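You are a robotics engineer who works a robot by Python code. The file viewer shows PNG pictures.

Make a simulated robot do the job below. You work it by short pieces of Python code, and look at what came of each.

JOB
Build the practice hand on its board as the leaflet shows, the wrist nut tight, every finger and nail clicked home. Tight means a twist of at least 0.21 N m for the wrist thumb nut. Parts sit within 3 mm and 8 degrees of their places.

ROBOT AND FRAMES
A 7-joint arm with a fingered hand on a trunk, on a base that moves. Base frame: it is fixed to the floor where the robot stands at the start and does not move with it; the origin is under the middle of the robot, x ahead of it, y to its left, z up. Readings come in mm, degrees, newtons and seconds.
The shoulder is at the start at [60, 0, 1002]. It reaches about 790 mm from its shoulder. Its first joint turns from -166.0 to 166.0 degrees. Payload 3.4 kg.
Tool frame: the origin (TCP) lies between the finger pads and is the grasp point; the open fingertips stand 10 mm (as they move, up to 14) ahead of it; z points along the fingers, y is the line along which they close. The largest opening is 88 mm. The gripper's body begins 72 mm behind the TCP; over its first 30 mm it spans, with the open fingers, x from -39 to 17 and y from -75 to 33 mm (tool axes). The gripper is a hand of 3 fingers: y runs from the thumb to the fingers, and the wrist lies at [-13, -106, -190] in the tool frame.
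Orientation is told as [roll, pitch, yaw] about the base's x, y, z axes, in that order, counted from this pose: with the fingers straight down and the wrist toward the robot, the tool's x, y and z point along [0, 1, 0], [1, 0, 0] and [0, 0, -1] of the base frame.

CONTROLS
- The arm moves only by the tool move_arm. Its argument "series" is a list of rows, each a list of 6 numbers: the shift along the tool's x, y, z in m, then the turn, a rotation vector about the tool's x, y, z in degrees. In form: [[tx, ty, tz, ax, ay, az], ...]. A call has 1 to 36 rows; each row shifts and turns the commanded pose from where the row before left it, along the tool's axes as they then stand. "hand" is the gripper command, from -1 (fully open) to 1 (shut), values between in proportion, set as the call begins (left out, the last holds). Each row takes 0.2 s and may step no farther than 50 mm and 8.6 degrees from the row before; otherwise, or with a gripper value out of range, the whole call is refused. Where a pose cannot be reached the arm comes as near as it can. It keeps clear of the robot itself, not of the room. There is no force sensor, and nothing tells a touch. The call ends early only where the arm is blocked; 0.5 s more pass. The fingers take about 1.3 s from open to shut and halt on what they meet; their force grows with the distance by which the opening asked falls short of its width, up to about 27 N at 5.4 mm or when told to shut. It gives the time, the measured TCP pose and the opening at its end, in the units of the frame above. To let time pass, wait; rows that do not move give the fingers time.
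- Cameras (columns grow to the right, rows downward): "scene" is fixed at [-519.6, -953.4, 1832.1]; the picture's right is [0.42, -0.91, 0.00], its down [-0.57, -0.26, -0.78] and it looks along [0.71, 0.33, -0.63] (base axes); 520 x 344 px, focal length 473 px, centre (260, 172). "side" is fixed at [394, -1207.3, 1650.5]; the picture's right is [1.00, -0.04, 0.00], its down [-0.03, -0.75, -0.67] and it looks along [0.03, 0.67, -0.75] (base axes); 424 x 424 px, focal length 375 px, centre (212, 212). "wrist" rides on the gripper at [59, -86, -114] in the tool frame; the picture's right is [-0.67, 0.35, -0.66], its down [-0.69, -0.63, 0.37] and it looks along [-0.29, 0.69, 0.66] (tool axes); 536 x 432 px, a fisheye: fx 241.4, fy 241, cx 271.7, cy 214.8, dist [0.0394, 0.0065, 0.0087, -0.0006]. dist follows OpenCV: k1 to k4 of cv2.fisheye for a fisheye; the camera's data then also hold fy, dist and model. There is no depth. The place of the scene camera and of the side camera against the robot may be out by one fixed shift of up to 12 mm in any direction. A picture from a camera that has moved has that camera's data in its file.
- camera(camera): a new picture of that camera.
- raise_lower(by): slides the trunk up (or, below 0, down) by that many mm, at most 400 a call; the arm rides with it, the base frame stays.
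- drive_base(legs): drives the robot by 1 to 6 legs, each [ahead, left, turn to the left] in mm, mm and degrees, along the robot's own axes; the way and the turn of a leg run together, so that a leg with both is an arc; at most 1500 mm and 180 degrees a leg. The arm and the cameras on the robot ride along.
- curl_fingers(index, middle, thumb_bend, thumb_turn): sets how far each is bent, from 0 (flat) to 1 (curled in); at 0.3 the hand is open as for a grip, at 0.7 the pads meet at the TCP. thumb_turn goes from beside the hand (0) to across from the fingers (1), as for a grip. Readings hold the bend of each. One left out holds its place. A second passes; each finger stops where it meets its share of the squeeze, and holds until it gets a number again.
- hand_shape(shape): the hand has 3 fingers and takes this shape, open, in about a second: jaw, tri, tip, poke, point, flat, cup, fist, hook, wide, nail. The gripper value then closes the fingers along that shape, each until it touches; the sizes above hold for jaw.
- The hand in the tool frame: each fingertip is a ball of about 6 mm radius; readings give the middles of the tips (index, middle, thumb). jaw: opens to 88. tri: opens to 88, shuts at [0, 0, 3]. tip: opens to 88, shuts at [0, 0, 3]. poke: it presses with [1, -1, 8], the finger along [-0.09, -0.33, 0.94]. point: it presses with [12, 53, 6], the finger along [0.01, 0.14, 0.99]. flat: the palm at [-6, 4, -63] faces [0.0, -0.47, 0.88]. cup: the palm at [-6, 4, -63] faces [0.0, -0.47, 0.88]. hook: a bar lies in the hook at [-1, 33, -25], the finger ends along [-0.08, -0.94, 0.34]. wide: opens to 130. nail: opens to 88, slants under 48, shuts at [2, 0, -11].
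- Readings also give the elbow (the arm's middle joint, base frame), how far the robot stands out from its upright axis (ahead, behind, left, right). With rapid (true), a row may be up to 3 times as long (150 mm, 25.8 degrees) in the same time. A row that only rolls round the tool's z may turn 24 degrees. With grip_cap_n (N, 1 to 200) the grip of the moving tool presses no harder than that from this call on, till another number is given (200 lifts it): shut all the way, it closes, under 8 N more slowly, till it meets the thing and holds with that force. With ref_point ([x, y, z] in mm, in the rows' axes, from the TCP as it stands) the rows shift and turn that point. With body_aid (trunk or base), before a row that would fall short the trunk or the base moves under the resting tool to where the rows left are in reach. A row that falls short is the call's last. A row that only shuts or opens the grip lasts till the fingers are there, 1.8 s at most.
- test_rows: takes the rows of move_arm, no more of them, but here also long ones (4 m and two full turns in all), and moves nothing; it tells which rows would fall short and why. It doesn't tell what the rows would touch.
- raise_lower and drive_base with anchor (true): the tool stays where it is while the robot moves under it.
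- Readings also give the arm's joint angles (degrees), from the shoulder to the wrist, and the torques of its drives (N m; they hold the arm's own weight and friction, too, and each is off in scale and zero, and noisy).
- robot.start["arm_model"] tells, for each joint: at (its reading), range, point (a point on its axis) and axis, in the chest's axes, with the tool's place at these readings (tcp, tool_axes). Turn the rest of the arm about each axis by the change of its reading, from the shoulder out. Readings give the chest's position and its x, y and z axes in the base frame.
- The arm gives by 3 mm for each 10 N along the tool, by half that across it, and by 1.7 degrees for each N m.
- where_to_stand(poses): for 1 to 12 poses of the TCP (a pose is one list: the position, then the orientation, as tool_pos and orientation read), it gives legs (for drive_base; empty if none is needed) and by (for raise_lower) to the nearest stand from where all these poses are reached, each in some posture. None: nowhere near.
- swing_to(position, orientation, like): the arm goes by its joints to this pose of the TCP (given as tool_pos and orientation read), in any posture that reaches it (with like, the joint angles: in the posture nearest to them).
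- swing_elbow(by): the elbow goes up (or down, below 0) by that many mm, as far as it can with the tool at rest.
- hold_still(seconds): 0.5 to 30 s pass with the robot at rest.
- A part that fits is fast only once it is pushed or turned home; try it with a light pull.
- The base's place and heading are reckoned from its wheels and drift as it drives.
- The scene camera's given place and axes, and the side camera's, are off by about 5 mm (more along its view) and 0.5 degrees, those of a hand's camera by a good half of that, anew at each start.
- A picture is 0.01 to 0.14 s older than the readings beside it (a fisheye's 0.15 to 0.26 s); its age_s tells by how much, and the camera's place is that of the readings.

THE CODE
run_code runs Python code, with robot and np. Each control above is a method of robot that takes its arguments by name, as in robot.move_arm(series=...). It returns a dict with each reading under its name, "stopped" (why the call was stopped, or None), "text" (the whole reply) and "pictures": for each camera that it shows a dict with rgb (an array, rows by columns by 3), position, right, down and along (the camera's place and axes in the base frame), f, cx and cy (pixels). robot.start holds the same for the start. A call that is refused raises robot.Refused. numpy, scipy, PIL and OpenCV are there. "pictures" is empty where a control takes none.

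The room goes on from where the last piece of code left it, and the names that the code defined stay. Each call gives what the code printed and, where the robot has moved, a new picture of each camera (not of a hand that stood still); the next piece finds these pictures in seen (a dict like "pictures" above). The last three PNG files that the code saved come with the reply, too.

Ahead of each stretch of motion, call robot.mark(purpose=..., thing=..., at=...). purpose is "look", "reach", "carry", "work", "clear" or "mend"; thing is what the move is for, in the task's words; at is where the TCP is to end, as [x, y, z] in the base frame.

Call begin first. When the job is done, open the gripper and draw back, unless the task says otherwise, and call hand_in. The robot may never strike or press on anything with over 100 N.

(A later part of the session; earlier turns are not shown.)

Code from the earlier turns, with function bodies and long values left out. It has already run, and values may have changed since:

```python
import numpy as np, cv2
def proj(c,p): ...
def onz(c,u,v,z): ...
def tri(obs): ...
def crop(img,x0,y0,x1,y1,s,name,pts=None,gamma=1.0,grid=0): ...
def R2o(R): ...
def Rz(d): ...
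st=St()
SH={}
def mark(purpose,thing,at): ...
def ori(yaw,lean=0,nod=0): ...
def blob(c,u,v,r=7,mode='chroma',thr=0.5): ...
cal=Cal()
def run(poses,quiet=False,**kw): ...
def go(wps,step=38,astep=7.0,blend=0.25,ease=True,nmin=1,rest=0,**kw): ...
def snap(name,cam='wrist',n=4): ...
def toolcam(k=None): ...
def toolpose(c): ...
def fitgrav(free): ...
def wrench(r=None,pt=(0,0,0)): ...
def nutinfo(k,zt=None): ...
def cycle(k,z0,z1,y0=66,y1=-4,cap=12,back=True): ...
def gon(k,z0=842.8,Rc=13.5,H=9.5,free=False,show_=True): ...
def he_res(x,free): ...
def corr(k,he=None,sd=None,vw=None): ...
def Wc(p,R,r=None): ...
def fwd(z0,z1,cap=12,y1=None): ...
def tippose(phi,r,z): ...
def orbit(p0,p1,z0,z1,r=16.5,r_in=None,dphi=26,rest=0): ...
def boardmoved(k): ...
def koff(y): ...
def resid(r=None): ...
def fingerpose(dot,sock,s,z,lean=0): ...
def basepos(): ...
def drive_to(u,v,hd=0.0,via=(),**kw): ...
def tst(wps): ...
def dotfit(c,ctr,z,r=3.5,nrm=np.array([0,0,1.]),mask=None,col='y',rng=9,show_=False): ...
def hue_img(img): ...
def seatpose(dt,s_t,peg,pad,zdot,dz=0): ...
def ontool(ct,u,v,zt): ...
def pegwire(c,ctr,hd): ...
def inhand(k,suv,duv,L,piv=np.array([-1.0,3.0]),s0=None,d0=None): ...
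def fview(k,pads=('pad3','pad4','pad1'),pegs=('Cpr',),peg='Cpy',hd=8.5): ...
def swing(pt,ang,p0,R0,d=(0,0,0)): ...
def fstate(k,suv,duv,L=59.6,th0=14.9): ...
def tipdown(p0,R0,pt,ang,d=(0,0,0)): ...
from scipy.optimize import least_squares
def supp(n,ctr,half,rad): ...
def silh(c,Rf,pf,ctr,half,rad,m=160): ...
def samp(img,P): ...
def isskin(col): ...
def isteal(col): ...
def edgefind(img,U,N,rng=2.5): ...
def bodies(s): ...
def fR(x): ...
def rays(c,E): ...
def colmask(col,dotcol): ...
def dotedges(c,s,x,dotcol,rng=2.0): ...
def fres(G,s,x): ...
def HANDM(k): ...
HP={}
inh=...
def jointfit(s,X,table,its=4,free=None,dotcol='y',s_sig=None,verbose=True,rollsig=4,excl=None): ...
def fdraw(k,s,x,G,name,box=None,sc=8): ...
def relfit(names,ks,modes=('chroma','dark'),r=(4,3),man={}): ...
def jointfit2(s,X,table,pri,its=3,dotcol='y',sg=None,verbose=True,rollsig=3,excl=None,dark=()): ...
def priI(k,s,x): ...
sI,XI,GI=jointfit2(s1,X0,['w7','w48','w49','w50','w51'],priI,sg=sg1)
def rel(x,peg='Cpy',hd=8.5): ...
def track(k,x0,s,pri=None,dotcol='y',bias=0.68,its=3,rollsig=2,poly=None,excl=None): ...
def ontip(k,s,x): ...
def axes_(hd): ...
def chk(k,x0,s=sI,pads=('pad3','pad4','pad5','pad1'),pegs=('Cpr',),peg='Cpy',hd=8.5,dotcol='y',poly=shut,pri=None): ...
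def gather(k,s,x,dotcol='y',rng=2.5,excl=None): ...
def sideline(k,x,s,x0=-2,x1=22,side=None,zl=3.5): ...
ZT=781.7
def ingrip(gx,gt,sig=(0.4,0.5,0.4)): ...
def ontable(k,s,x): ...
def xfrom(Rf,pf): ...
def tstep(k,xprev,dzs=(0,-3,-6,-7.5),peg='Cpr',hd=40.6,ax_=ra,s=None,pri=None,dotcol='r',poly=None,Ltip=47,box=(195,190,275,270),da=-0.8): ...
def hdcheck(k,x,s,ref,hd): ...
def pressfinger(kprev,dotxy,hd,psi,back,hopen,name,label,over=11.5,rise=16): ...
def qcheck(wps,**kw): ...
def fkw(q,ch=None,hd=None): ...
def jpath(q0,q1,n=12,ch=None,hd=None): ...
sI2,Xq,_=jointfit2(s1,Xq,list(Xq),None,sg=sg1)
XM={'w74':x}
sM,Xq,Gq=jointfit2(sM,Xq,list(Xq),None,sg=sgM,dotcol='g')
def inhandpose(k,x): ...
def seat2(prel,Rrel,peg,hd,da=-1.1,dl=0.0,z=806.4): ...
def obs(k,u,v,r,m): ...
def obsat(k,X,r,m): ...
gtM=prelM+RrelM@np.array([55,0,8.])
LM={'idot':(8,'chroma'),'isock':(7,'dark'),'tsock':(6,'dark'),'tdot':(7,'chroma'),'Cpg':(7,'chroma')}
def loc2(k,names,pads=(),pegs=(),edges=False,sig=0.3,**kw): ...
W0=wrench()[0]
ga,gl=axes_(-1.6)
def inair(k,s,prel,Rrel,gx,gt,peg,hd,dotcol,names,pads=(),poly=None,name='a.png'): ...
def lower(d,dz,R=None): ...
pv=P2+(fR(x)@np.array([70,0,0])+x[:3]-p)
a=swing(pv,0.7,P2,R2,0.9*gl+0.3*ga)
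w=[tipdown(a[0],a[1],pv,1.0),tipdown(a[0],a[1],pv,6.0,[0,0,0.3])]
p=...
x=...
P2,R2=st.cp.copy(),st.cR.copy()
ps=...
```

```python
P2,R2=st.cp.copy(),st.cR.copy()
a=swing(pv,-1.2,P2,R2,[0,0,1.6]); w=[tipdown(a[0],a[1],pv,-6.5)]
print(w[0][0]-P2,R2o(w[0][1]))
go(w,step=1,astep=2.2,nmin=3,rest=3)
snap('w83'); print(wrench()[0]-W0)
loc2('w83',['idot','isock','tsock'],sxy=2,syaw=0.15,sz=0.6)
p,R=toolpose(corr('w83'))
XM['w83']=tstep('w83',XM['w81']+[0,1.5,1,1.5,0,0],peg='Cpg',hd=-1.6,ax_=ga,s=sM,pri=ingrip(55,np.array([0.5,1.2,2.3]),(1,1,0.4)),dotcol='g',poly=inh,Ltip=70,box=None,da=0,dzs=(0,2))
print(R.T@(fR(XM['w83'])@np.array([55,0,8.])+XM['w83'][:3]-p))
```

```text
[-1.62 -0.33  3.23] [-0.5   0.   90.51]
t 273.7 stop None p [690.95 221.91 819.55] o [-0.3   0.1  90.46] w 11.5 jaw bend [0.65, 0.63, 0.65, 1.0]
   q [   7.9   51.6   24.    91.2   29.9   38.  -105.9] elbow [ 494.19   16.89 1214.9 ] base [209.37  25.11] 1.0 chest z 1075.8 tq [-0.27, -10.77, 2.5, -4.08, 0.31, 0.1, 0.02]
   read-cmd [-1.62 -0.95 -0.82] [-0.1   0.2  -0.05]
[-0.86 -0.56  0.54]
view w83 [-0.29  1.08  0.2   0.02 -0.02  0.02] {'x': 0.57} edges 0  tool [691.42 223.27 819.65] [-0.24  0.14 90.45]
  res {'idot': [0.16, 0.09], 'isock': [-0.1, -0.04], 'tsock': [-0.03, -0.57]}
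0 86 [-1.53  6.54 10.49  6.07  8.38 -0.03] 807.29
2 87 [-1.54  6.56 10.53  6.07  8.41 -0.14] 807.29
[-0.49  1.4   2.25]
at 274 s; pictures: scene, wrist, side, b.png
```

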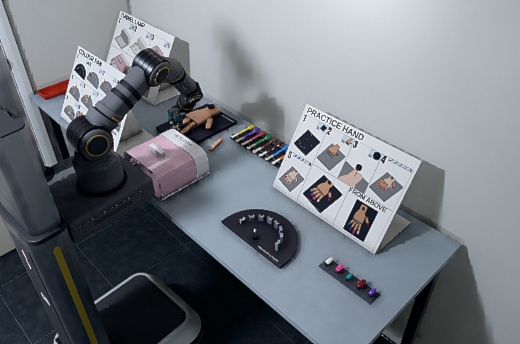

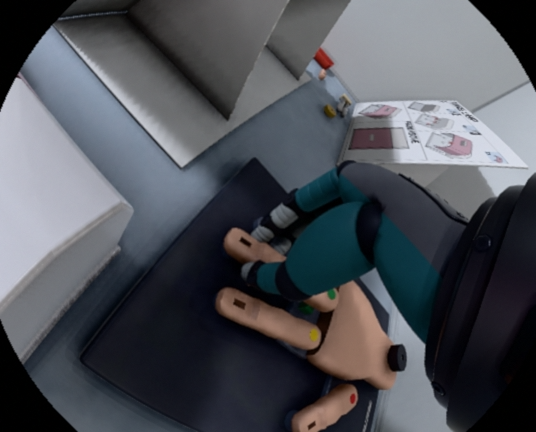

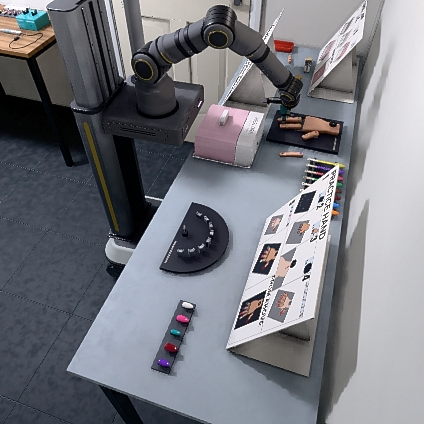

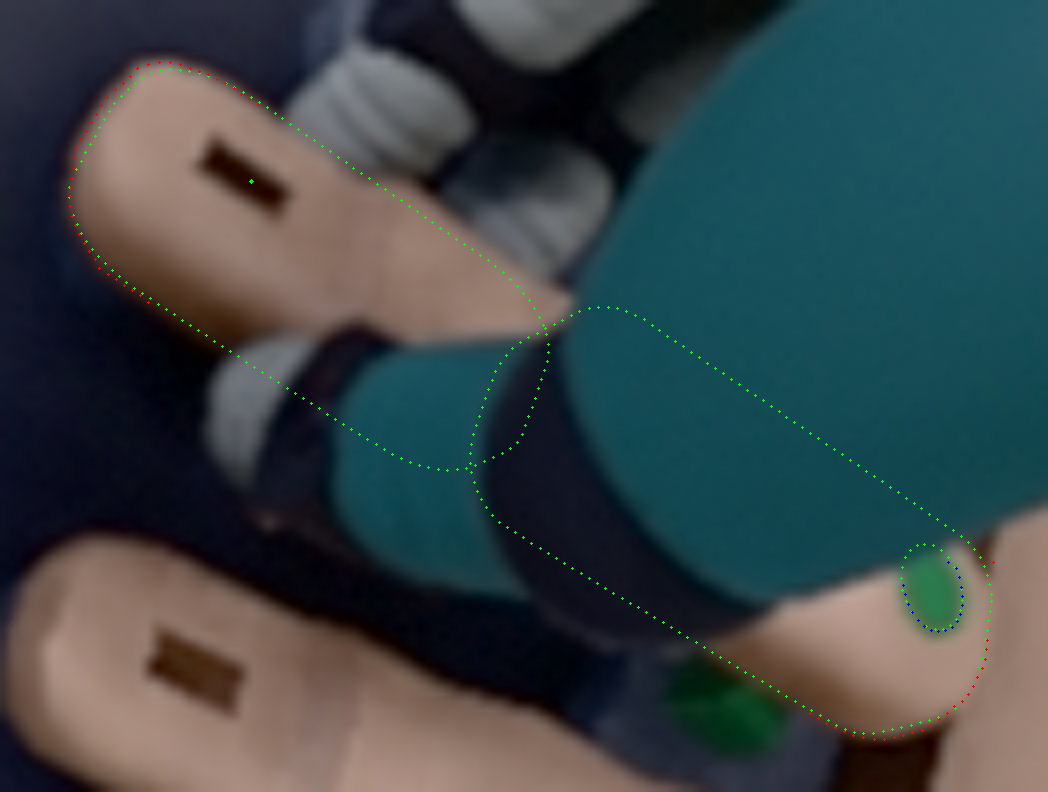

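```python
sM[0]=68.1
gt2=np.array([-0.3,1.4,2.3])
def fit_(k,x0,s,pri,dotcol,peg,hd,poly=None,name='a.png'):
    HP[k]=poly or inh; x,G=track(k,x0,s,pri,dotcol=dotcol,bias=0.6,rollsig=2,its=4)
    print(k,rel(x,peg,hd),'tip z',(fR(x)@np.array([s[0]+3,0,0])+x[:3])[2].round(2),'n',len(G['De']),[len(b[1]) for b in G['b']]); fdraw(k,s,x,G,name); return x
x=fit_('w83',XM['w83'],sM,ingrip(55,gt2,(1,1,0.4)),'g','Cpg',-1.6); XM['w83']=x
crop(SH['w83']['rgb'],280,280,350,350,12,'c.png',gamma=0.6,grid=5,pts=pegwire(corr('w83'),cal.X['Cpg'],-1.6))
prel,Rrel=inhandpose('w83',x)
def aimpose(k,x,peg,hd,da,dl,z,pitch,dh=0):
    """commanded pose that gives the finger this pose over the peg (tool keeps no sideways tilt)"""
    prel,Rrel=inhandpose(k,x); pt,Rt=toolpose(corr(k)); a,l=axes_(hd)
    Q=Rz(hd+dh-x[3]); y=(Q@Rt)[:,1]; 
    R1=Q@Rt; _,R1=tipdown(pt,R1,pt,(x[4]-pitch)*(1 if (Rrel[0,0]>0) else -1)+1e-6)
    o=np.r_[cal.X[peg][:2],807+z]+da*a+dl*l; p1=o-R1@prel
    c=SH[k]; return c['cp']+(p1-pt), (R1@Rt.T)@c['cR']
pA,RA=aimpose('w83',x,'Cpg',-1.6,-1.9,0.0,9.3,7.3); print(pA-st.cp,R2o(RA))
```

```text
w83 [-1.3   6.75 10.43  5.99  8.7  -0.39] tip z 806.68 n 18 [26, 43]
[-1.03 -0.84  0.24] [ 0.9  -0.   84.52]
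at 274 s; pictures: a.png, c.png
```

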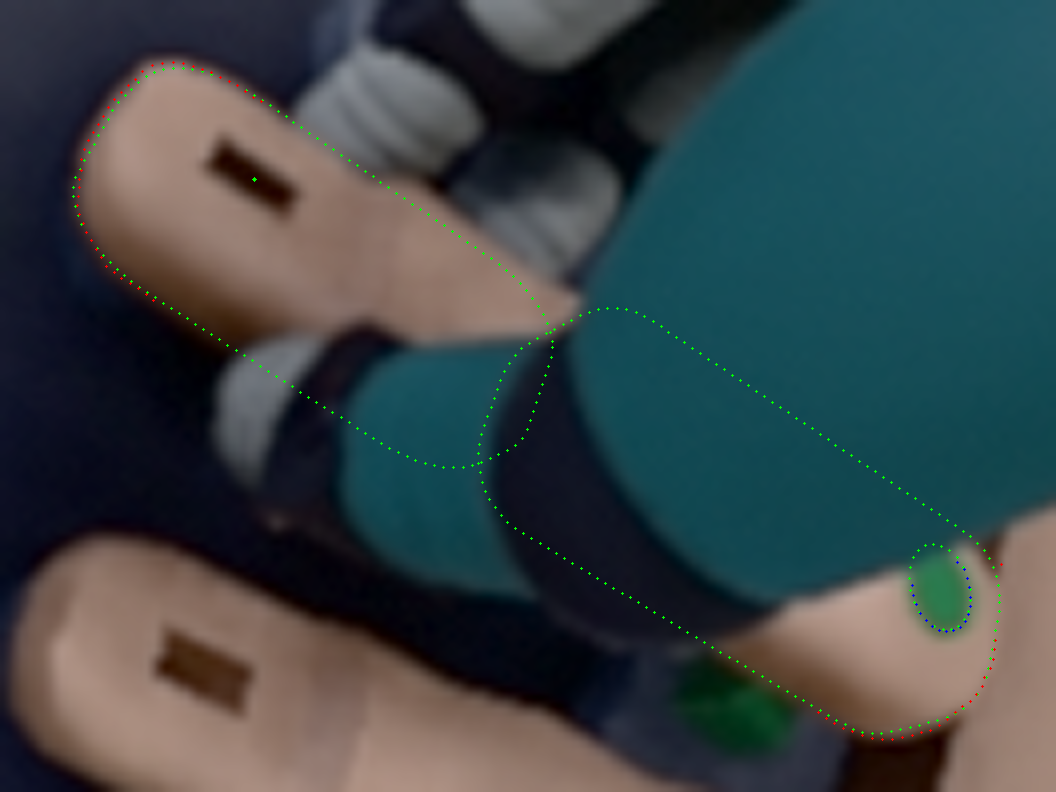

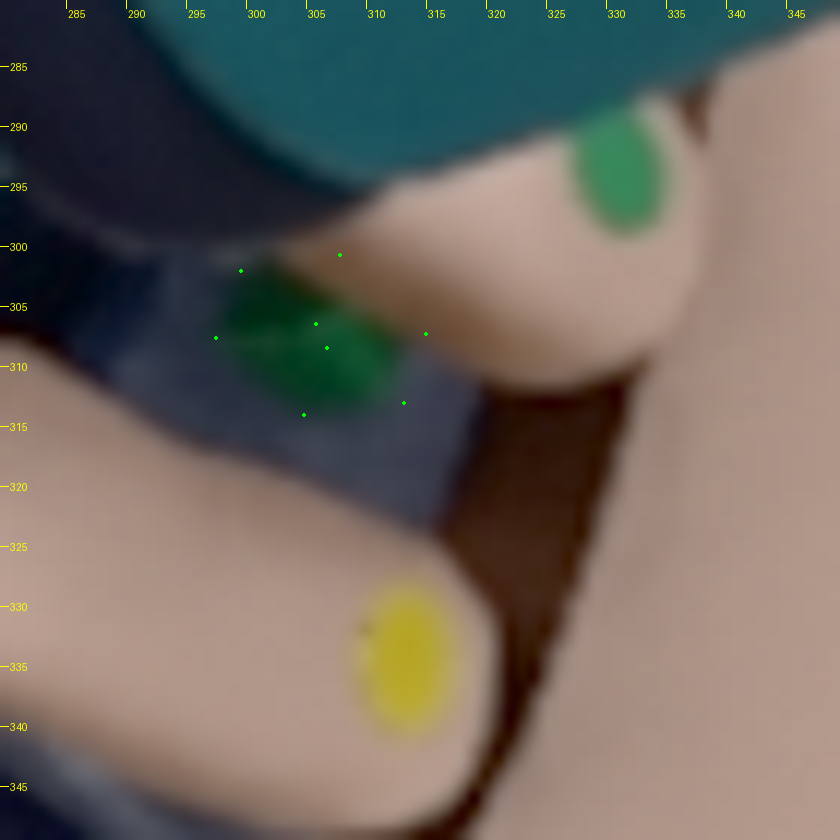

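```python
go([(pA+[0,0,0.6],RA)],astep=2.2,nmin=3,rest=3)
snap('w84'); print(wrench()[0]-W0)
loc2('w84',['idot','isock','tsock'],sxy=2,syaw=0.15,sz=0.6)
p,R=toolpose(corr('w84'))
XM['w84']=fit_('w84',xfrom(R@Rrel,p+R@prel),sM,ingrip(55,gt2,(1,1,0.4)),'g','Cpg',-1.6); print(inhandpose('w84',XM['w84'])[0],prel)
```

```text
t 275.4 stop None p [691.   222.35 821.05] o [ 0.8   0.1  84.36] w 10.5 jaw bend [0.65, 0.64, 0.66, 1.0]
   q [   8.4   50.1   24.2   93.9   32.5   34.4 -102.8] elbow [ 488.43   14.87 1220.5 ] base [209.37  25.11] 1.0 chest z 1075.8 tq [-0.17, -10.63, 2.35, -3.94, 0.24, 0.11, -0.02]
   read-cmd [-0.53  0.34 -0.16] [-0.11 -0.09 -0.15]
[-0.39 -0.11  0.48]
view w84 [-0.13  0.13  0.06  0.01  0.   -0.05] {'x': 0.52} edges 0  tool [691.01 222.44 821.26] [ 0.81  0.05 84.38]
  res {'idot': [0.08, 0.25], 'isock': [-0.03, -0.15], 'tsock': [-0.19, -0.48]}
w84 [-2.36 -0.9   9.01 -1.26  5.34 -0.22] tip z 809.4 n 5 [2, 48]
[-55.17   4.57   4.47] [-56.18   5.5    2.44]
at 275 s; pictures: scene, wrist, side, a.png
```

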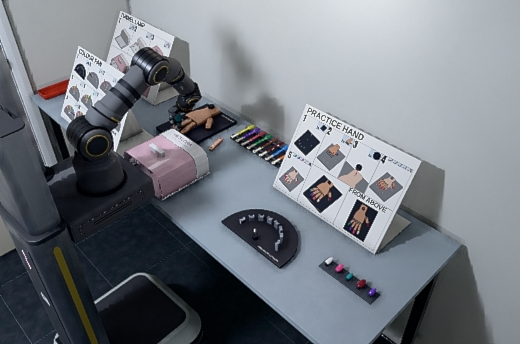

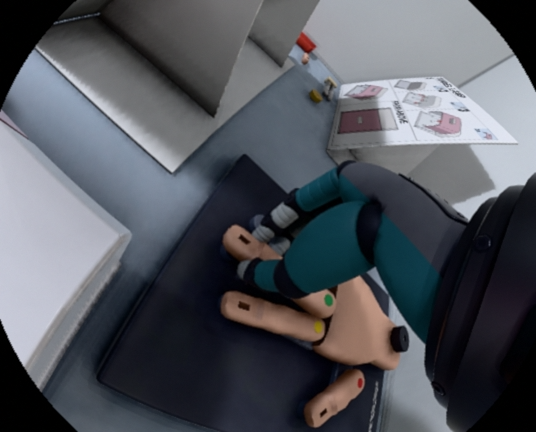

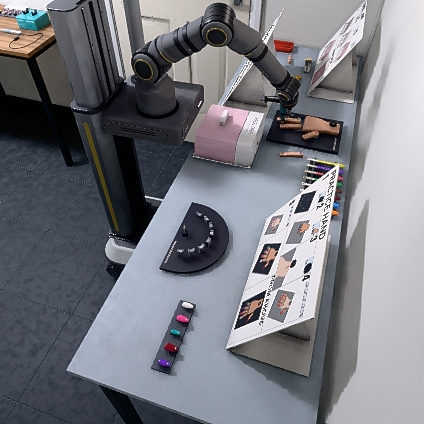

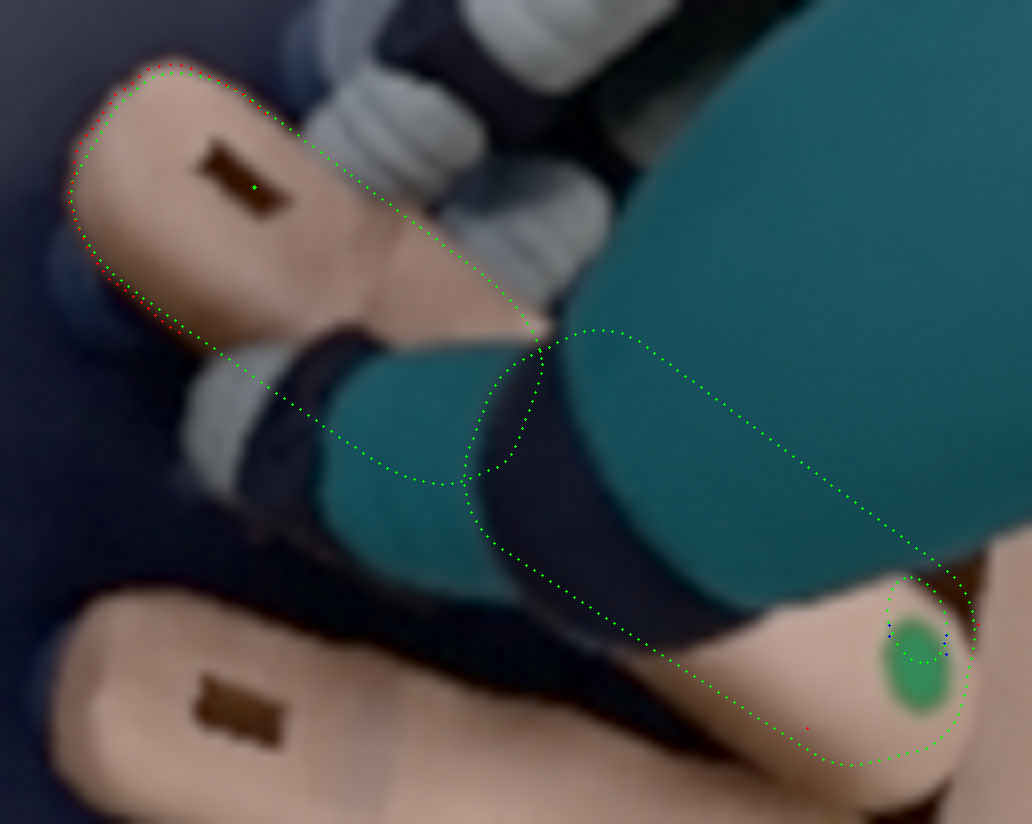

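```python
def initfrom(k,duv,suv,s,gx,gz,dr=8):
    """finger pose from dot and socket pixels, with the grip point's tool z given"""
    ct=toolcam(k); b1=blob(SH[k],duv[0],duv[1],dr,'chroma'); b2=blob(SH[k],suv[0],suv[1],7,'dark'); p,R=toolpose(corr(k)); c=corr(k)
    def f(x):
        x=np.r_[x,0]; Rf=fR(x); g=R.T@(Rf@np.array([gx,0,8.])+x[:3]-p)
        return np.r_[np.array(proj(c,Rf@np.array([0,0,s[1]])+x[:3]))-b1,np.array(proj(c,Rf@np.array([s[0],0,s[7]])+x[:3]))-b2,(g[2]-gz)*2]
    D=p+R@onz(ct,b1[0],b1[1],-6); S=p+R@onz(ct,b2[0],b2[1],0); d=D-S
    x=least_squares(f,np.r_[D-[0,0,s[1]],np.degrees(np.arctan2(d[1],d[0])),0]).x
    return np.r_[x,0]
x0=initfrom('w84',(328,300),(243,240),sM,55,2.6); print(rel(x0,'Cpg',-1.6))
XM['w84']=fit_('w84',x0,sM,ingrip(55,np.array([0,1.4,2.6]),(1,1,0.4)),'g','Cpg',-1.6); print(inhandpose('w84',XM['w84'])[0])
for k in ['w79','w80','w81','w82','w83','w84']:
    u=proj(corr(k),fR(XM[k])@np.array([0,0,16.6])+XM[k][:3]); v=proj(corr(k),fR(XM[k])@np.array([68.1,0,11.1])+XM[k][:3])
    print(k,blob(SH[k],u[0],u[1],8,'chroma'),blob(SH[k],v[0],v[1],7,'dark'),rel(initfrom(k,u,v,sM,55,3.3 if k=='w79' else 2.6),'Cpg',-1.6))
```

```text
[-3.2  -7.01 11.56 -6.5   8.16  0.  ]
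w84 [-2.43 -5.21 10.58 -5.28  7.03 -2.75] tip z 808.88 n 28 [29, 48]
[-55.37   0.26   2.9 ]
w79 [319.82 302.26] [246.86 239.47] [-1.06 -1.13  9.49 -0.46 -0.54  0.  ]
w80 [327.38 299.79] [245.05 239.83] [-1.59 -1.67  8.12 -0.42  6.99  0.  ]
w81 [332.31 299.09] [243.49 239.66] [-1.05 -1.7   8.06 -2.14  7.99  0.  ]
w82 [332.15 300.07] [243.75 239.06] [-0.59 -1.49  8.77 -2.13  8.35  0.  ]
w83 [329.36 288.54] [245.12 241.91] [-2.31 10.62  8.09  9.75  6.26  0.  ]
w84 [328.25 299.74] [243.85 239.44] [-3.2  -7.   11.56 -6.5   8.16  0.  ]
at 275 s; pictures: a.png
```

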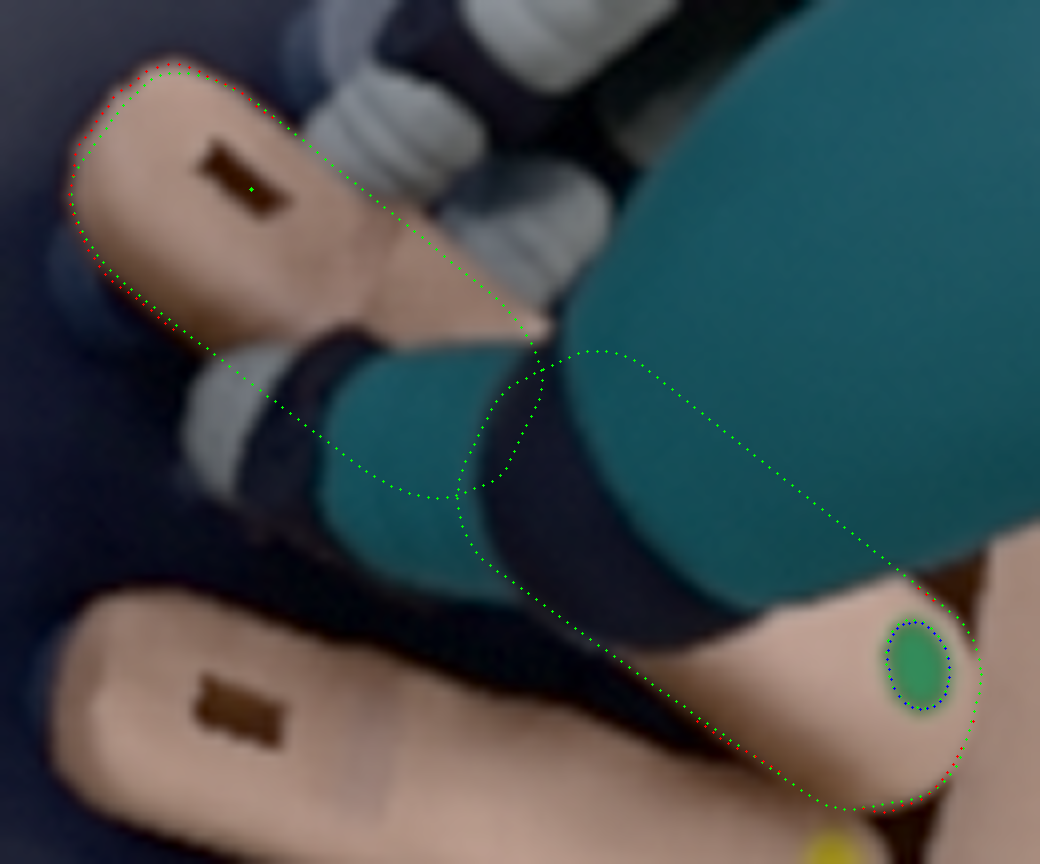

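```python
gt2=np.array([0,1.4,2.6])
pA,RA=aimpose('w84',XM['w84'],'Cpg',-1.6,-3.0,0.2,9.6,6.6); print(pA-st.cp,R2o(RA))
prel,Rrel=inhandpose('w84',XM['w84'])
go([(pA,RA)],astep=2.2,nmin=3,rest=3)
snap('w85'); print(wrench()[0]-W0)
loc2('w85',['idot','isock','tsock'],sxy=2,syaw=0.15,sz=0.6)
p,R=toolpose(corr('w85'))
XM['w85']=fit_('w85',xfrom(R@Rrel,p+R@prel),sM,ingrip(55,gt2,(1,1,0.4)),'g','Cpg',-1.6); print(inhandpose('w85',XM['w85'])[0],prel)
print(blob(SH['w85'],328,300,8,'chroma'))
```

```text
[-0.63  0.33 -0.56] [ 1.33 -0.   89.8 ]
t 277.1 stop None p [690.07 223.19 822.15] o [ 1.1   0.   89.86] w 11.5 jaw bend [0.65, 0.64, 0.65, 1.0]
   q [   7.7   51.8   23.8   90.6   29.8   39.1 -104.3] elbow [ 491.95   18.43 1212.2 ] base [209.37  25.11] 1.0 chest z 1075.8 tq [-0.01, -10.59, 2.32, -3.92, 0.29, 0.16, 0.0]
   read-cmd [-0.84  0.84  1.5 ] [-0.   -0.23  0.06]
[-0.55  0.04  0.85]
view w85 [ 0.26  0.23  0.17  0.01 -0.01 -0.02] {'x': 0.24} edges 0  tool [690.51 223.14 820.67] [ 1.2  -0.03 89.73]
  res {'idot': [0.09, 0.11], 'isock': [-0.04, -0.07], 'tsock': [-0.07, -0.23]}
w85 [-2.66  0.98  9.37  0.46  6.29 -1.82] tip z 808.58 n 28 [41, 47]
[-55.6    0.6    3.14] [-55.37   0.26   2.9 ]
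[328.52 299.3 ]
at 277 s; pictures: scene, wrist, side, a.png
```

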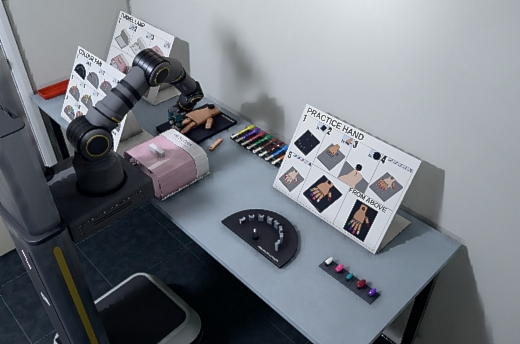

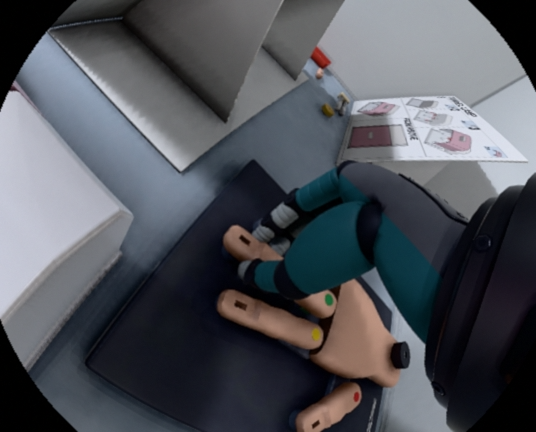

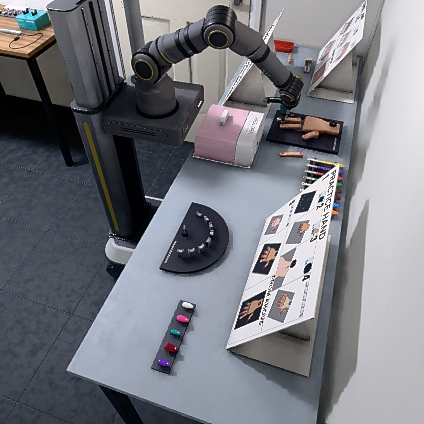

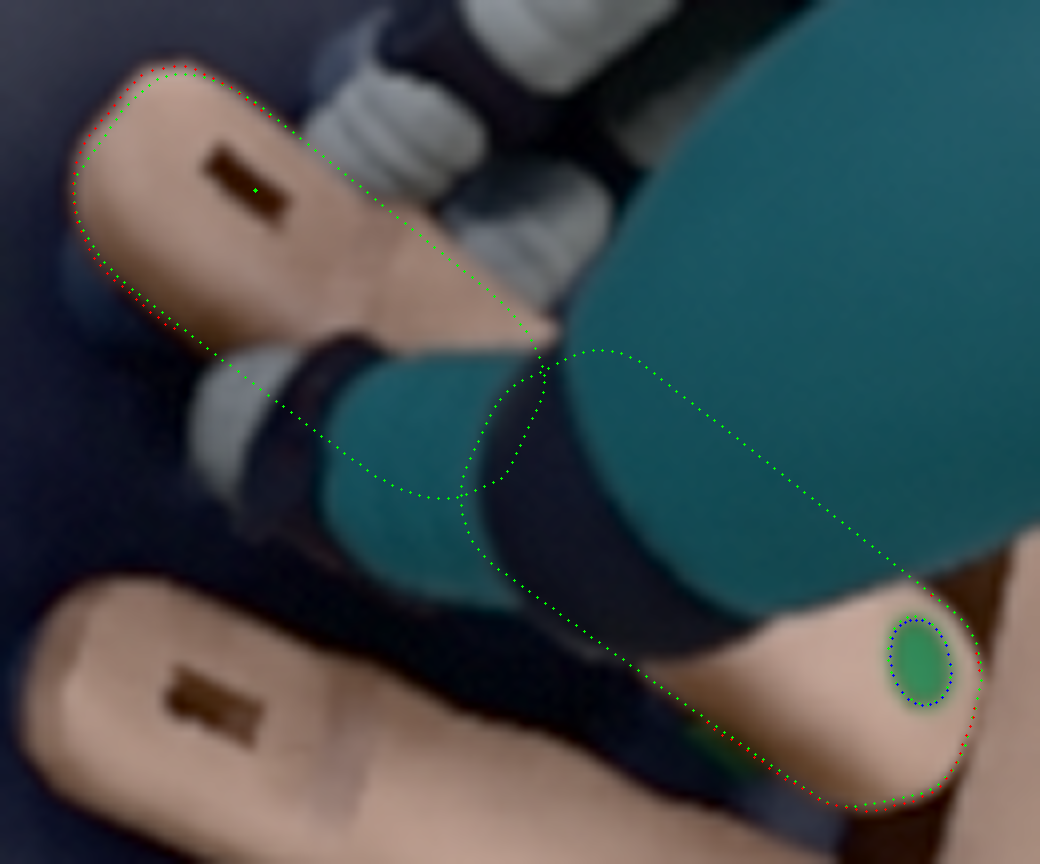

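```python
def slidein(a_,l_,dl,seq,sg=1):
    P2,R2=st.cp.copy(),st.cR.copy(); pv=P2+R2@np.array([0,0,3.])
    run([tipdown(P2,R2,pv,sg*(an+1e-6),da*a_+dl*l_*min(1,(i+1)/2)+[0,0,dz]) for i,(da,dz,an) in enumerate(seq)])
slidein(ga,gl,-0.55,[(0,-0.4,1),(0,-0.9,2.2),(0.1,-1.2,3.4),(0.9,-1.2,3.9),(1.8,-1.2,4.4),(2.7,-1.2,4.9),(3.4,-1.4,5.4),(3.4,-1.8,6.0),(2.8,-2.2,6.5),(2.4,-2.4,6.8),(2.4,-2.4,6.8),(2.4,-2.4,6.8),(2.4,-2.4,6.8)])
snap('w86'); print(wrench()[0]-W0)
loc2('w86',['idot','isock'],sxy=2,syaw=0.15,sz=0.4)
XM['w86']=tstep('w86',XM['w85']+[2,-0.6,-2,0,-1,0],peg='Cpg',hd=-1.6,ax_=ga,s=sM,pri=ingrip(55,gt2,(1,1,0.5)),dotcol='g',poly=inh,Ltip=70,box=None,da=0,dzs=(0,-3,-5,-7.5))
```

```text
t 279.8 stop None p [692.3  220.79 819.25] o [ 7.7   0.   90.06] w 11.6 jaw bend [0.65, 0.64, 0.65, 1.0]
   q [  5.3  56.1  21.   82.2  27.8  48.3 -98.4] elbow [ 505.33   24.71 1197.2 ] base [209.37  25.11] 1.0 chest z 1075.8 tq [0.03, -11.24, 2.03, -3.82, 0.23, 0.19, 0.04]
   read-cmd [-1.35 -0.94  1.03] [-0.   -0.43  0.26]
[0.13 0.26 0.77]
view w86 [ 0.3   1.07  0.26  0.02 -0.03 -0.  ] {'x': 0.13} edges 0  tool [693.44 221.62 818.16] [ 7.84  0.01 89.92]
  res {'idot': [0.21, 0.04], 'isock': [-0.11, -0.06]}
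0 104 [-0.15  1.41  5.49  2.31  4.77 -1.92] 806.67
-3 104 [-0.15  1.41  5.49  2.31  4.78 -1.93] 806.66
-5 104 [-0.37  1.2   5.97  1.86  5.63 -2.49] 806.1
-7.5 104 [-0.15  1.39  5.5   2.29  4.79 -1.88] 806.65
at 280 s; pictures: scene, wrist, side, b.png
```

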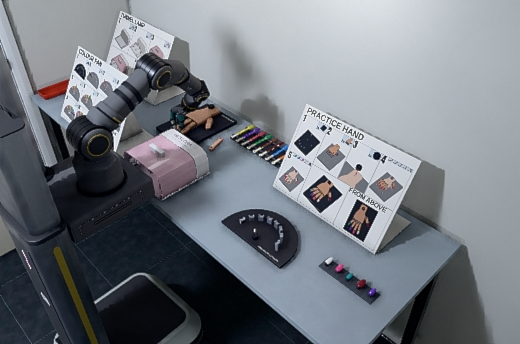

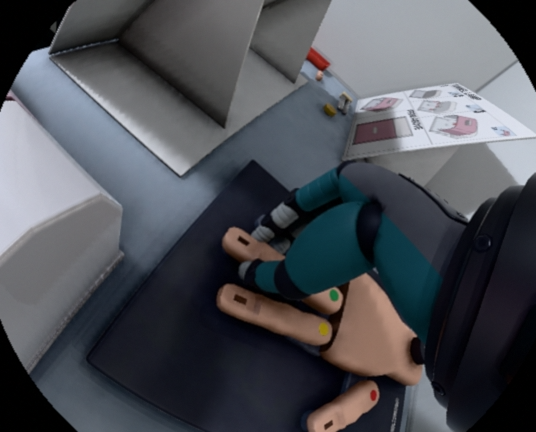

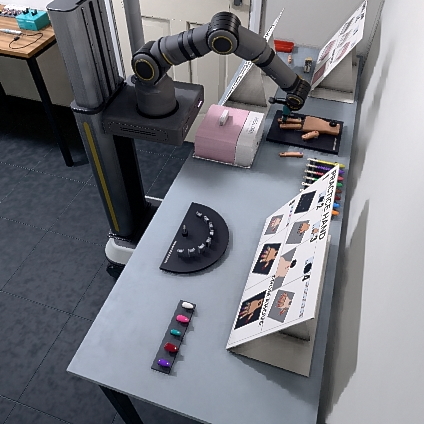

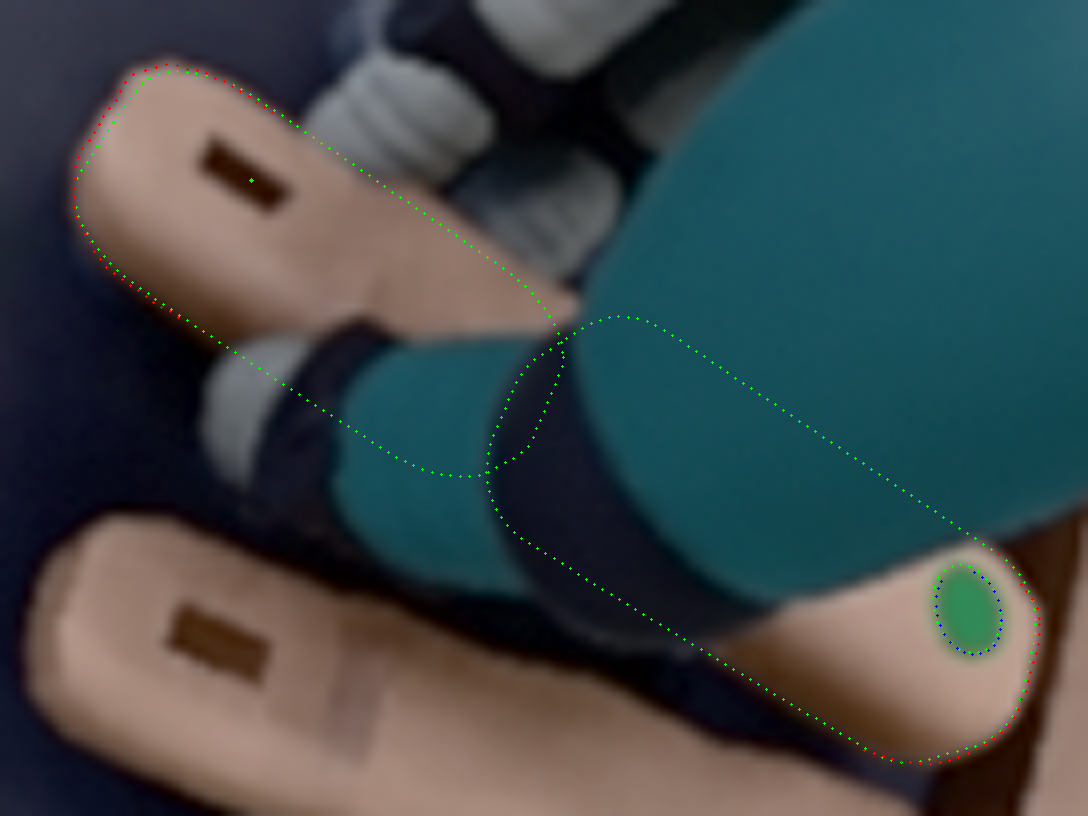

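```python
slidein(ga,gl,1.5,[(-0.2,0,0.3),(-0.5,-0.2,1.0),(-0.5,-0.5,2.0),(-0.2,-0.9,3.0),(0,-1.2,3.5),(0,-1.2,3.5),(0,-1.2,3.5),(0,-1.2,3.5)])
snap('w87'); print(wrench()[0]-W0)
loc2('w87',['idot','isock'],sxy=2,syaw=0.15,sz=0.4)
XM['w87']=tstep('w87',XM['w86']+[0,0,0,-1.5,0,0],peg='Cpg',hd=-1.6,ax_=ga,s=sM,pri=ontip,dotcol='g',poly=inh,Ltip=70,box=None,da=0,dzs=(0,-3,-6))
```

```text
t 281.5 stop None p [692.83 224.38 816.45] o [11.5   0.1  89.76] w 11.6 jaw bend [0.65, 0.64, 0.65, 1.0]
   q [  3.8  58.8  19.9  77.4  27.1  52.8 -95. ] elbow [ 510.97   28.27 1182.2 ] base [209.37  25.11] 1.0 chest z 1075.8 tq [-0.19, -11.99, 2.26, -3.9, 0.37, 0.15, 0.02]
   read-cmd [-1.04  1.15 -0.54] [-0.1  -0.13 -0.04]
[ 0.65 -0.22  0.25]
view w87 [-0.2   0.37 -0.01  0.    0.01 -0.04] {'x': 0.1} edges 0  tool [693.63 223.68 816.14] [11.5   0.1  89.75]
  res {'idot': [-0.04, 0.1], 'isock': [0.04, -0.09]}
0 77 [-0.8   2.72  4.94  2.58  4.43  9.26] 806.54
-3 97 [-0.71  2.38 -1.47  1.18 -0.75 -3.82] 806.44
-6 101 [-0.76  1.25 -1.38  0.58 -0.68 -0.46] 806.44
at 282 s; pictures: scene, wrist, side, b.png
```

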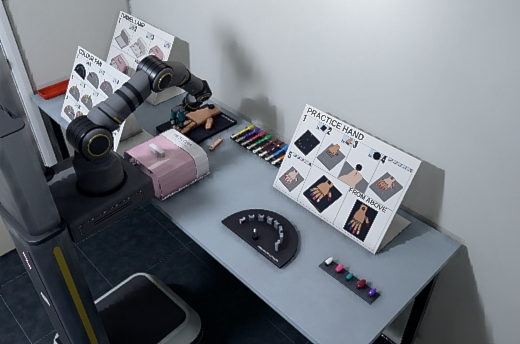

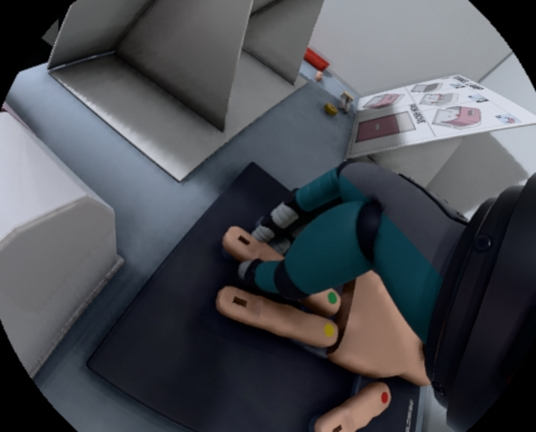

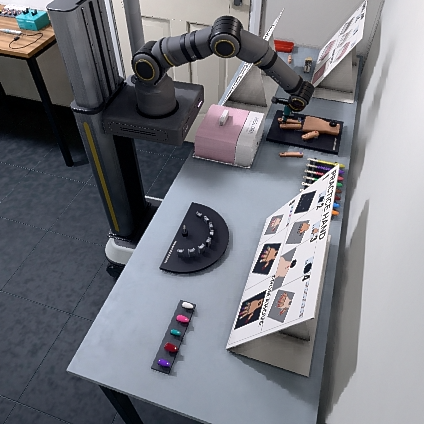

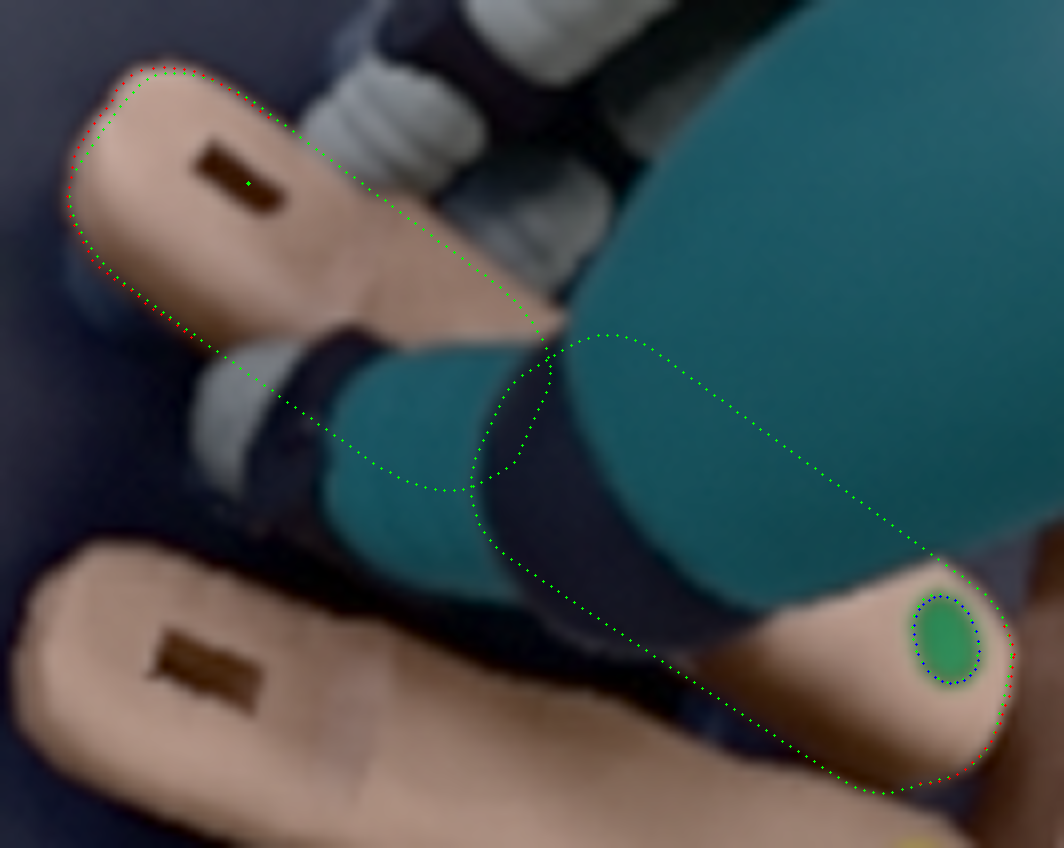

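```python
def pressfinger(kprev,dotxy,hd,psi,back,hopen,name,label,over=11.0,rise=18,side=1.5,comp=0.0):
    a,l=axes_(hd); Rl=ori(psi)
    pt=np.r_[dotxy[:2],832.3]-back*a+comp*l
    off=st.cp-toolpose(corr(kprev))[0]; off[2]=-0.5
    p=pt+off*[1,0.5,1]
    mark('clear',label,st.cp+[0,0,rise])
    go([(st.cp+[0,0,0.3]+side*l,None)],nmin=2,hand=hopen,quiet=True)
    go([(st.cp+[0,0,rise-2],None),((st.cp*0.75+p*0.25)*[1,1,0]+[0,0,p[2]+10],Rl)],step=14,quiet=True)
    mark('work',label,p)
    P0=st.cp.copy(); n=max(3,int(np.linalg.norm((p-P0)[:2])/10)+1)
    ps=[(P0+(p+[0,0,7]-P0)*(0.5-0.5*np.cos(np.pi*(i+1)/n)),Rl) for i in range(n)]
    ps+=[(p+[0,0,z],Rl) for z in (3.5,0.5,-2.5,-5.5,-8.5,-over,-over,-over,-over)]
    run(ps,hand=1,grip_cap_n=27)
    snap(name); print(st.r['fingertips'],wrench()[0]-W0)
    return p
pP=pressfinger('w87',np.array([747.9,222.6]),-1.6,88.4,5.0,0.545,'w88','middle finger',comp=-0.5)
loc2('w88',['idot','isock','tsock','tdot'],pads=['pad4','pad5'],sxy=2,syaw=0.15,sz=1)
c=corr('w88'); crop(c['rgb'],120,150,350,400,4,'b.png',gamma=0.6,grid=20,pts=[proj(c,np.r_[cal.X['pad3'][:2],817.5]),proj(c,[747.9,222.6,823])])
o=obsat('w88',np.array([679.4,224.3,817.6]),7,'dark'); print(onz(o[0],o[1],o[2],817.6))
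```

```text
t 287.7 stop None p [742.09 225.22 829.55] o [-0.1  -0.2  88.56] w 0.0 jaw bend [0.74, 0.73, 0.77, 1.0]
   q [  4.4  58.3  21.4  74.8  26.6  45.4 -99.2] elbow [ 506.24   25.13 1185.3 ] base [209.24  25.17] 1.0 chest z 1076.7 tq [1.34, -3.85, -2.25, -0.72, -1.41, -1.08, -0.25]
   read-cmd [-1.03  3.21  8.75] [ 0.2  -0.11  0.16]
[[4.3, -4.3, -0.1], [-9.7, -0.2, -0.4], [-1.0, 7.8, -2.5]] [-2.89  1.54 19.49]
view w88 [-0.19  0.81  0.13  0.05  0.03  0.11] {'x': 0.19, 'pad4': 0.1, 'pad5': 0.27} edges 0  tool [741.96 225.29 830.06] [-0.12 -0.28 88.65]
  res {'idot': [-0.14, 0.24], 'isock': [0.16, 0.06], 'tsock': [-0.16, -0.23], 'tdot': [-0.13, 0.14]}
[679.54 224.82 817.6 ]
at 288 s; pictures: scene, wrist, side, b.png
```

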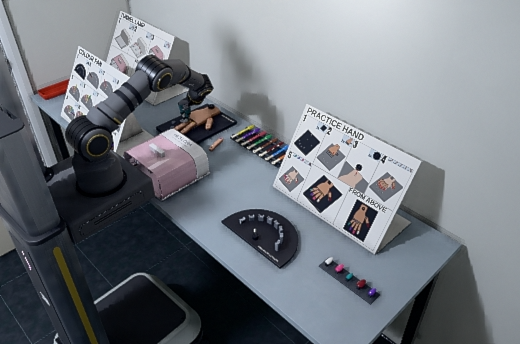

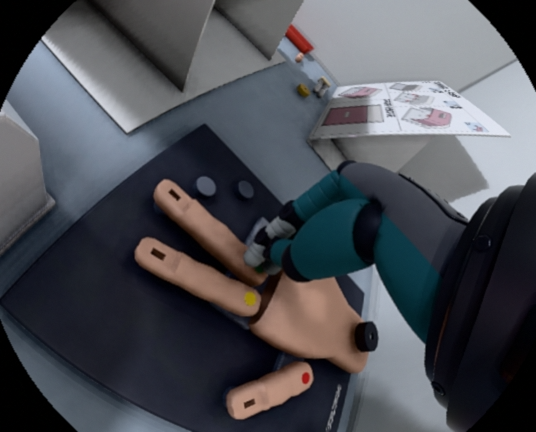

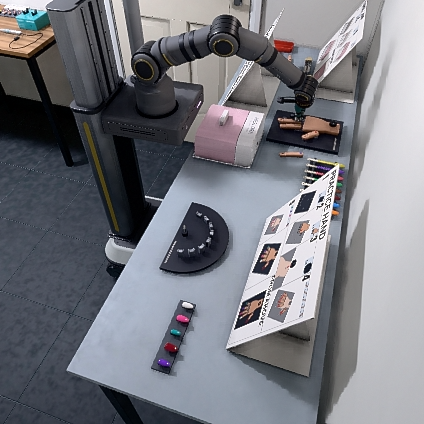

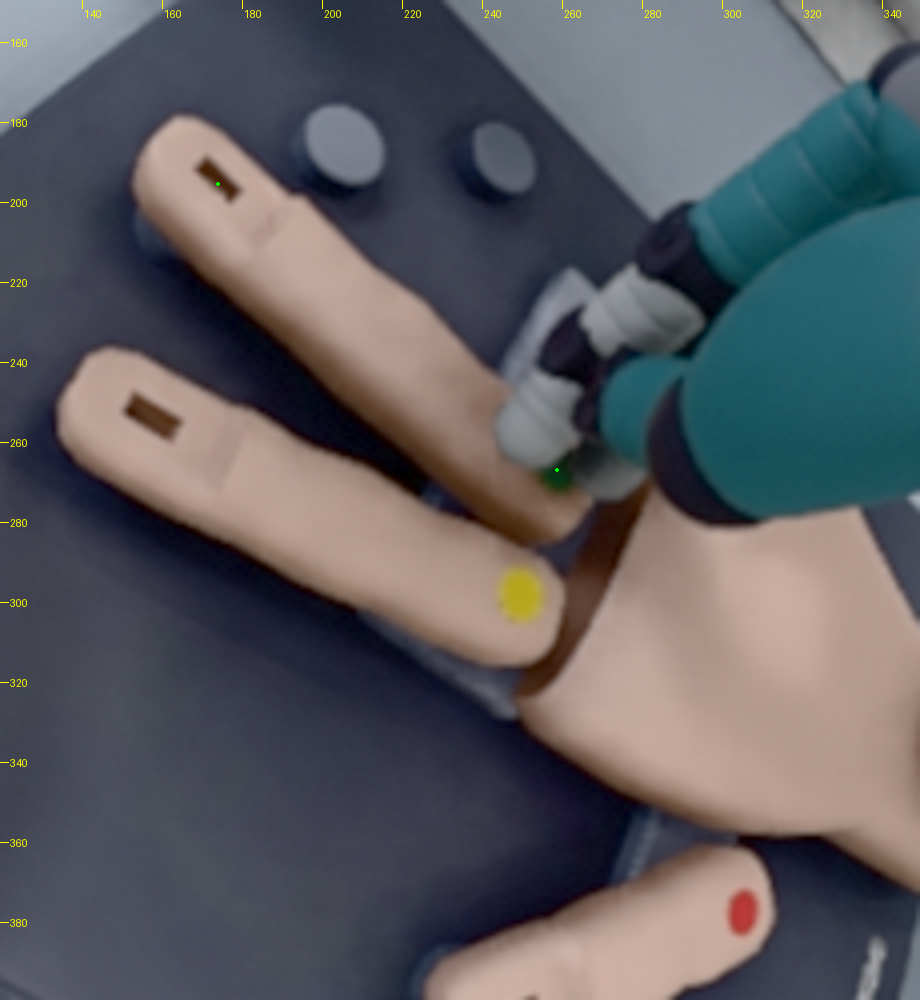

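```python
cal.X['msock']=np.array([679.5,224.8,817.6]); LM['msock']=(7,'dark')
o=[obs('w72',323,282.5,5,'chroma'),obs('w51',339.8,130,4,'chroma')]; print(tri(o),[onz(a[0],a[1],a[2],798.3) for a in o])
o=[obsat(k,np.array([720.3,57.8,793.0]),4,'dark') for k in ['w66','w67','w68','w70','w71','w72']]; print([onz(a[0],a[1],a[2],792.8).round(1) for a in o])
sR=sI2.copy(); sR[0]=62.1
HP['w72']=[[(250,230),(340,200),(360,270),(322,279),(300,283),(280,270)]]
x,G=track('w72',np.array([781.2,72.6,ZT,13.6,0,0]),sR,ontable,dotcol='b',bias=0,rollsig=0.2); print(x); XR={'w72':x}; fdraw('w72',sR,x,G,'a.png',sc=10)
qa,ql=axes_(x[3]); gR=x[:3]-54.5*qa; gR[2]=792.6; RR=ori(x[3]+90); print(gR)
wps=[(pP+[0,0,25],None),(np.array([735,110,860]),RR),(gR+[0,0,35],RR),(gR,RR)]
print(qcheck(wps)[0]); tst(wps)
```

```text
(array([781.76,  76.93, 801.14]), array([0.4, 0.4])) [array([781.71,  72.74, 798.3 ]), array([784.82,  85.5 , 798.3 ])]
[array([719.8,  57.3, 792.8]), array([719.7,  57.3, 792.8]), array([719.7,  57.2, 792.8]), array([720.1,  57.2, 792.8]), array([720.1,  57. , 792.8]), array([720.1,  57.2, 792.8])]
[780.06  73.39 781.7   15.11  -0.11   0.03]
[727.44  59.18 792.6 ]
min clearance 59 ('cam', 'lamp') at [727.0, 59.0, 793.0] | end 59 ('cam', 'lamp') ik err 0.0 q [  20.   65.   19.   68.   19.   65. -124.] elbow [ 509.  -46. 1158.]
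every row is in reach
at 288 s; pictures: scene, wrist, side, a.png
```

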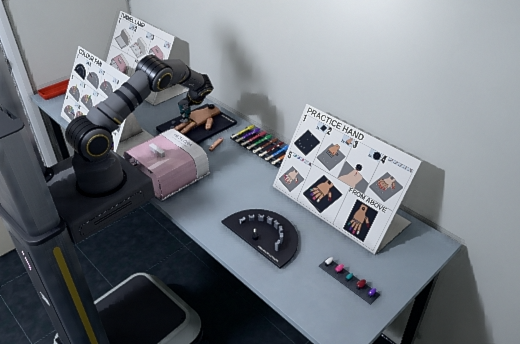

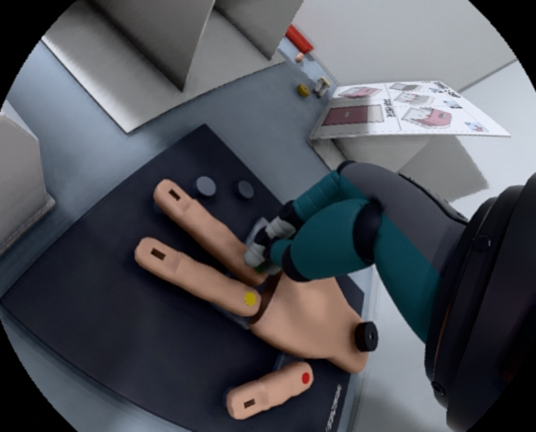

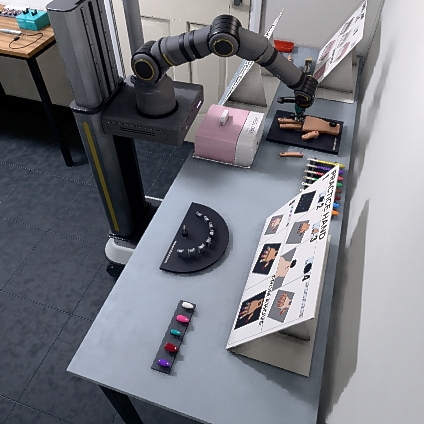

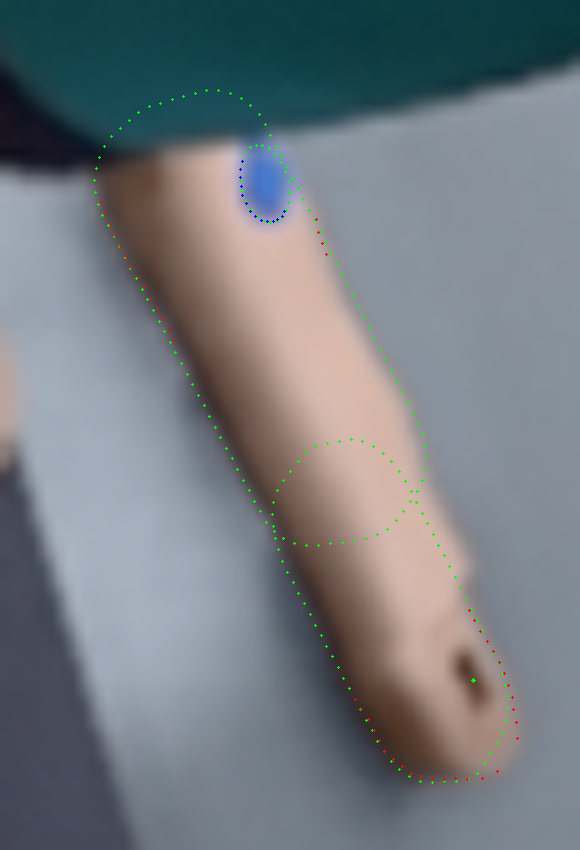

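```python
RR=ori(105.5); gR=np.array([727.3,60.5,792.8])
mark('clear','middle finger',pP+[0,0,25])
go([(pP+[0,0,20],None)],step=16,quiet=True)
mark('reach','ring finger',gR)
off=np.array([0.6,0,-0.3])
go([(np.array([738,150,862]),ori(96)),(gR+off+[0,0,50],RR),(gR+off,RR)],step=24,rest=3,hand=0.3)
snap('w89'); c=corr('w89'); pt,Rt=toolpose(c); print(pt,R2o(Rt))
crop(c['rgb'],170,130,400,350,4,'b.png',gamma=0.7,grid=20,pts=[proj(c,[780.06,73.39,798.3]),proj(c,[720,57.2,792.8])]+[proj(c,cal.X[n]) for n in ['idot','isock','msock','tsock','tdot']])
```

```text
t 291.8 stop None p [727.26  60.87 791.45] o [ -0.3   -0.1  105.66] w 32.3 jaw bend [0.56, 0.56, 0.55, 1.0]
   q [  19.9   65.2   18.4   68.5   18.8   64.5 -124.5] elbow [ 513.05  -44.22 1156.7 ] base [209.37  25.11] 1.0 chest z 1076.1 tq [0.32, -12.6, 1.99, -3.72, 0.29, 0.14, -0.02]
   read-cmd [-0.64  0.37 -1.05] [ 0.18 -0.26  0.16]
[728.43  60.79 791.06] [ -0.24   0.01 105.55]
at 292 s; pictures: scene, wrist, side, b.png
```

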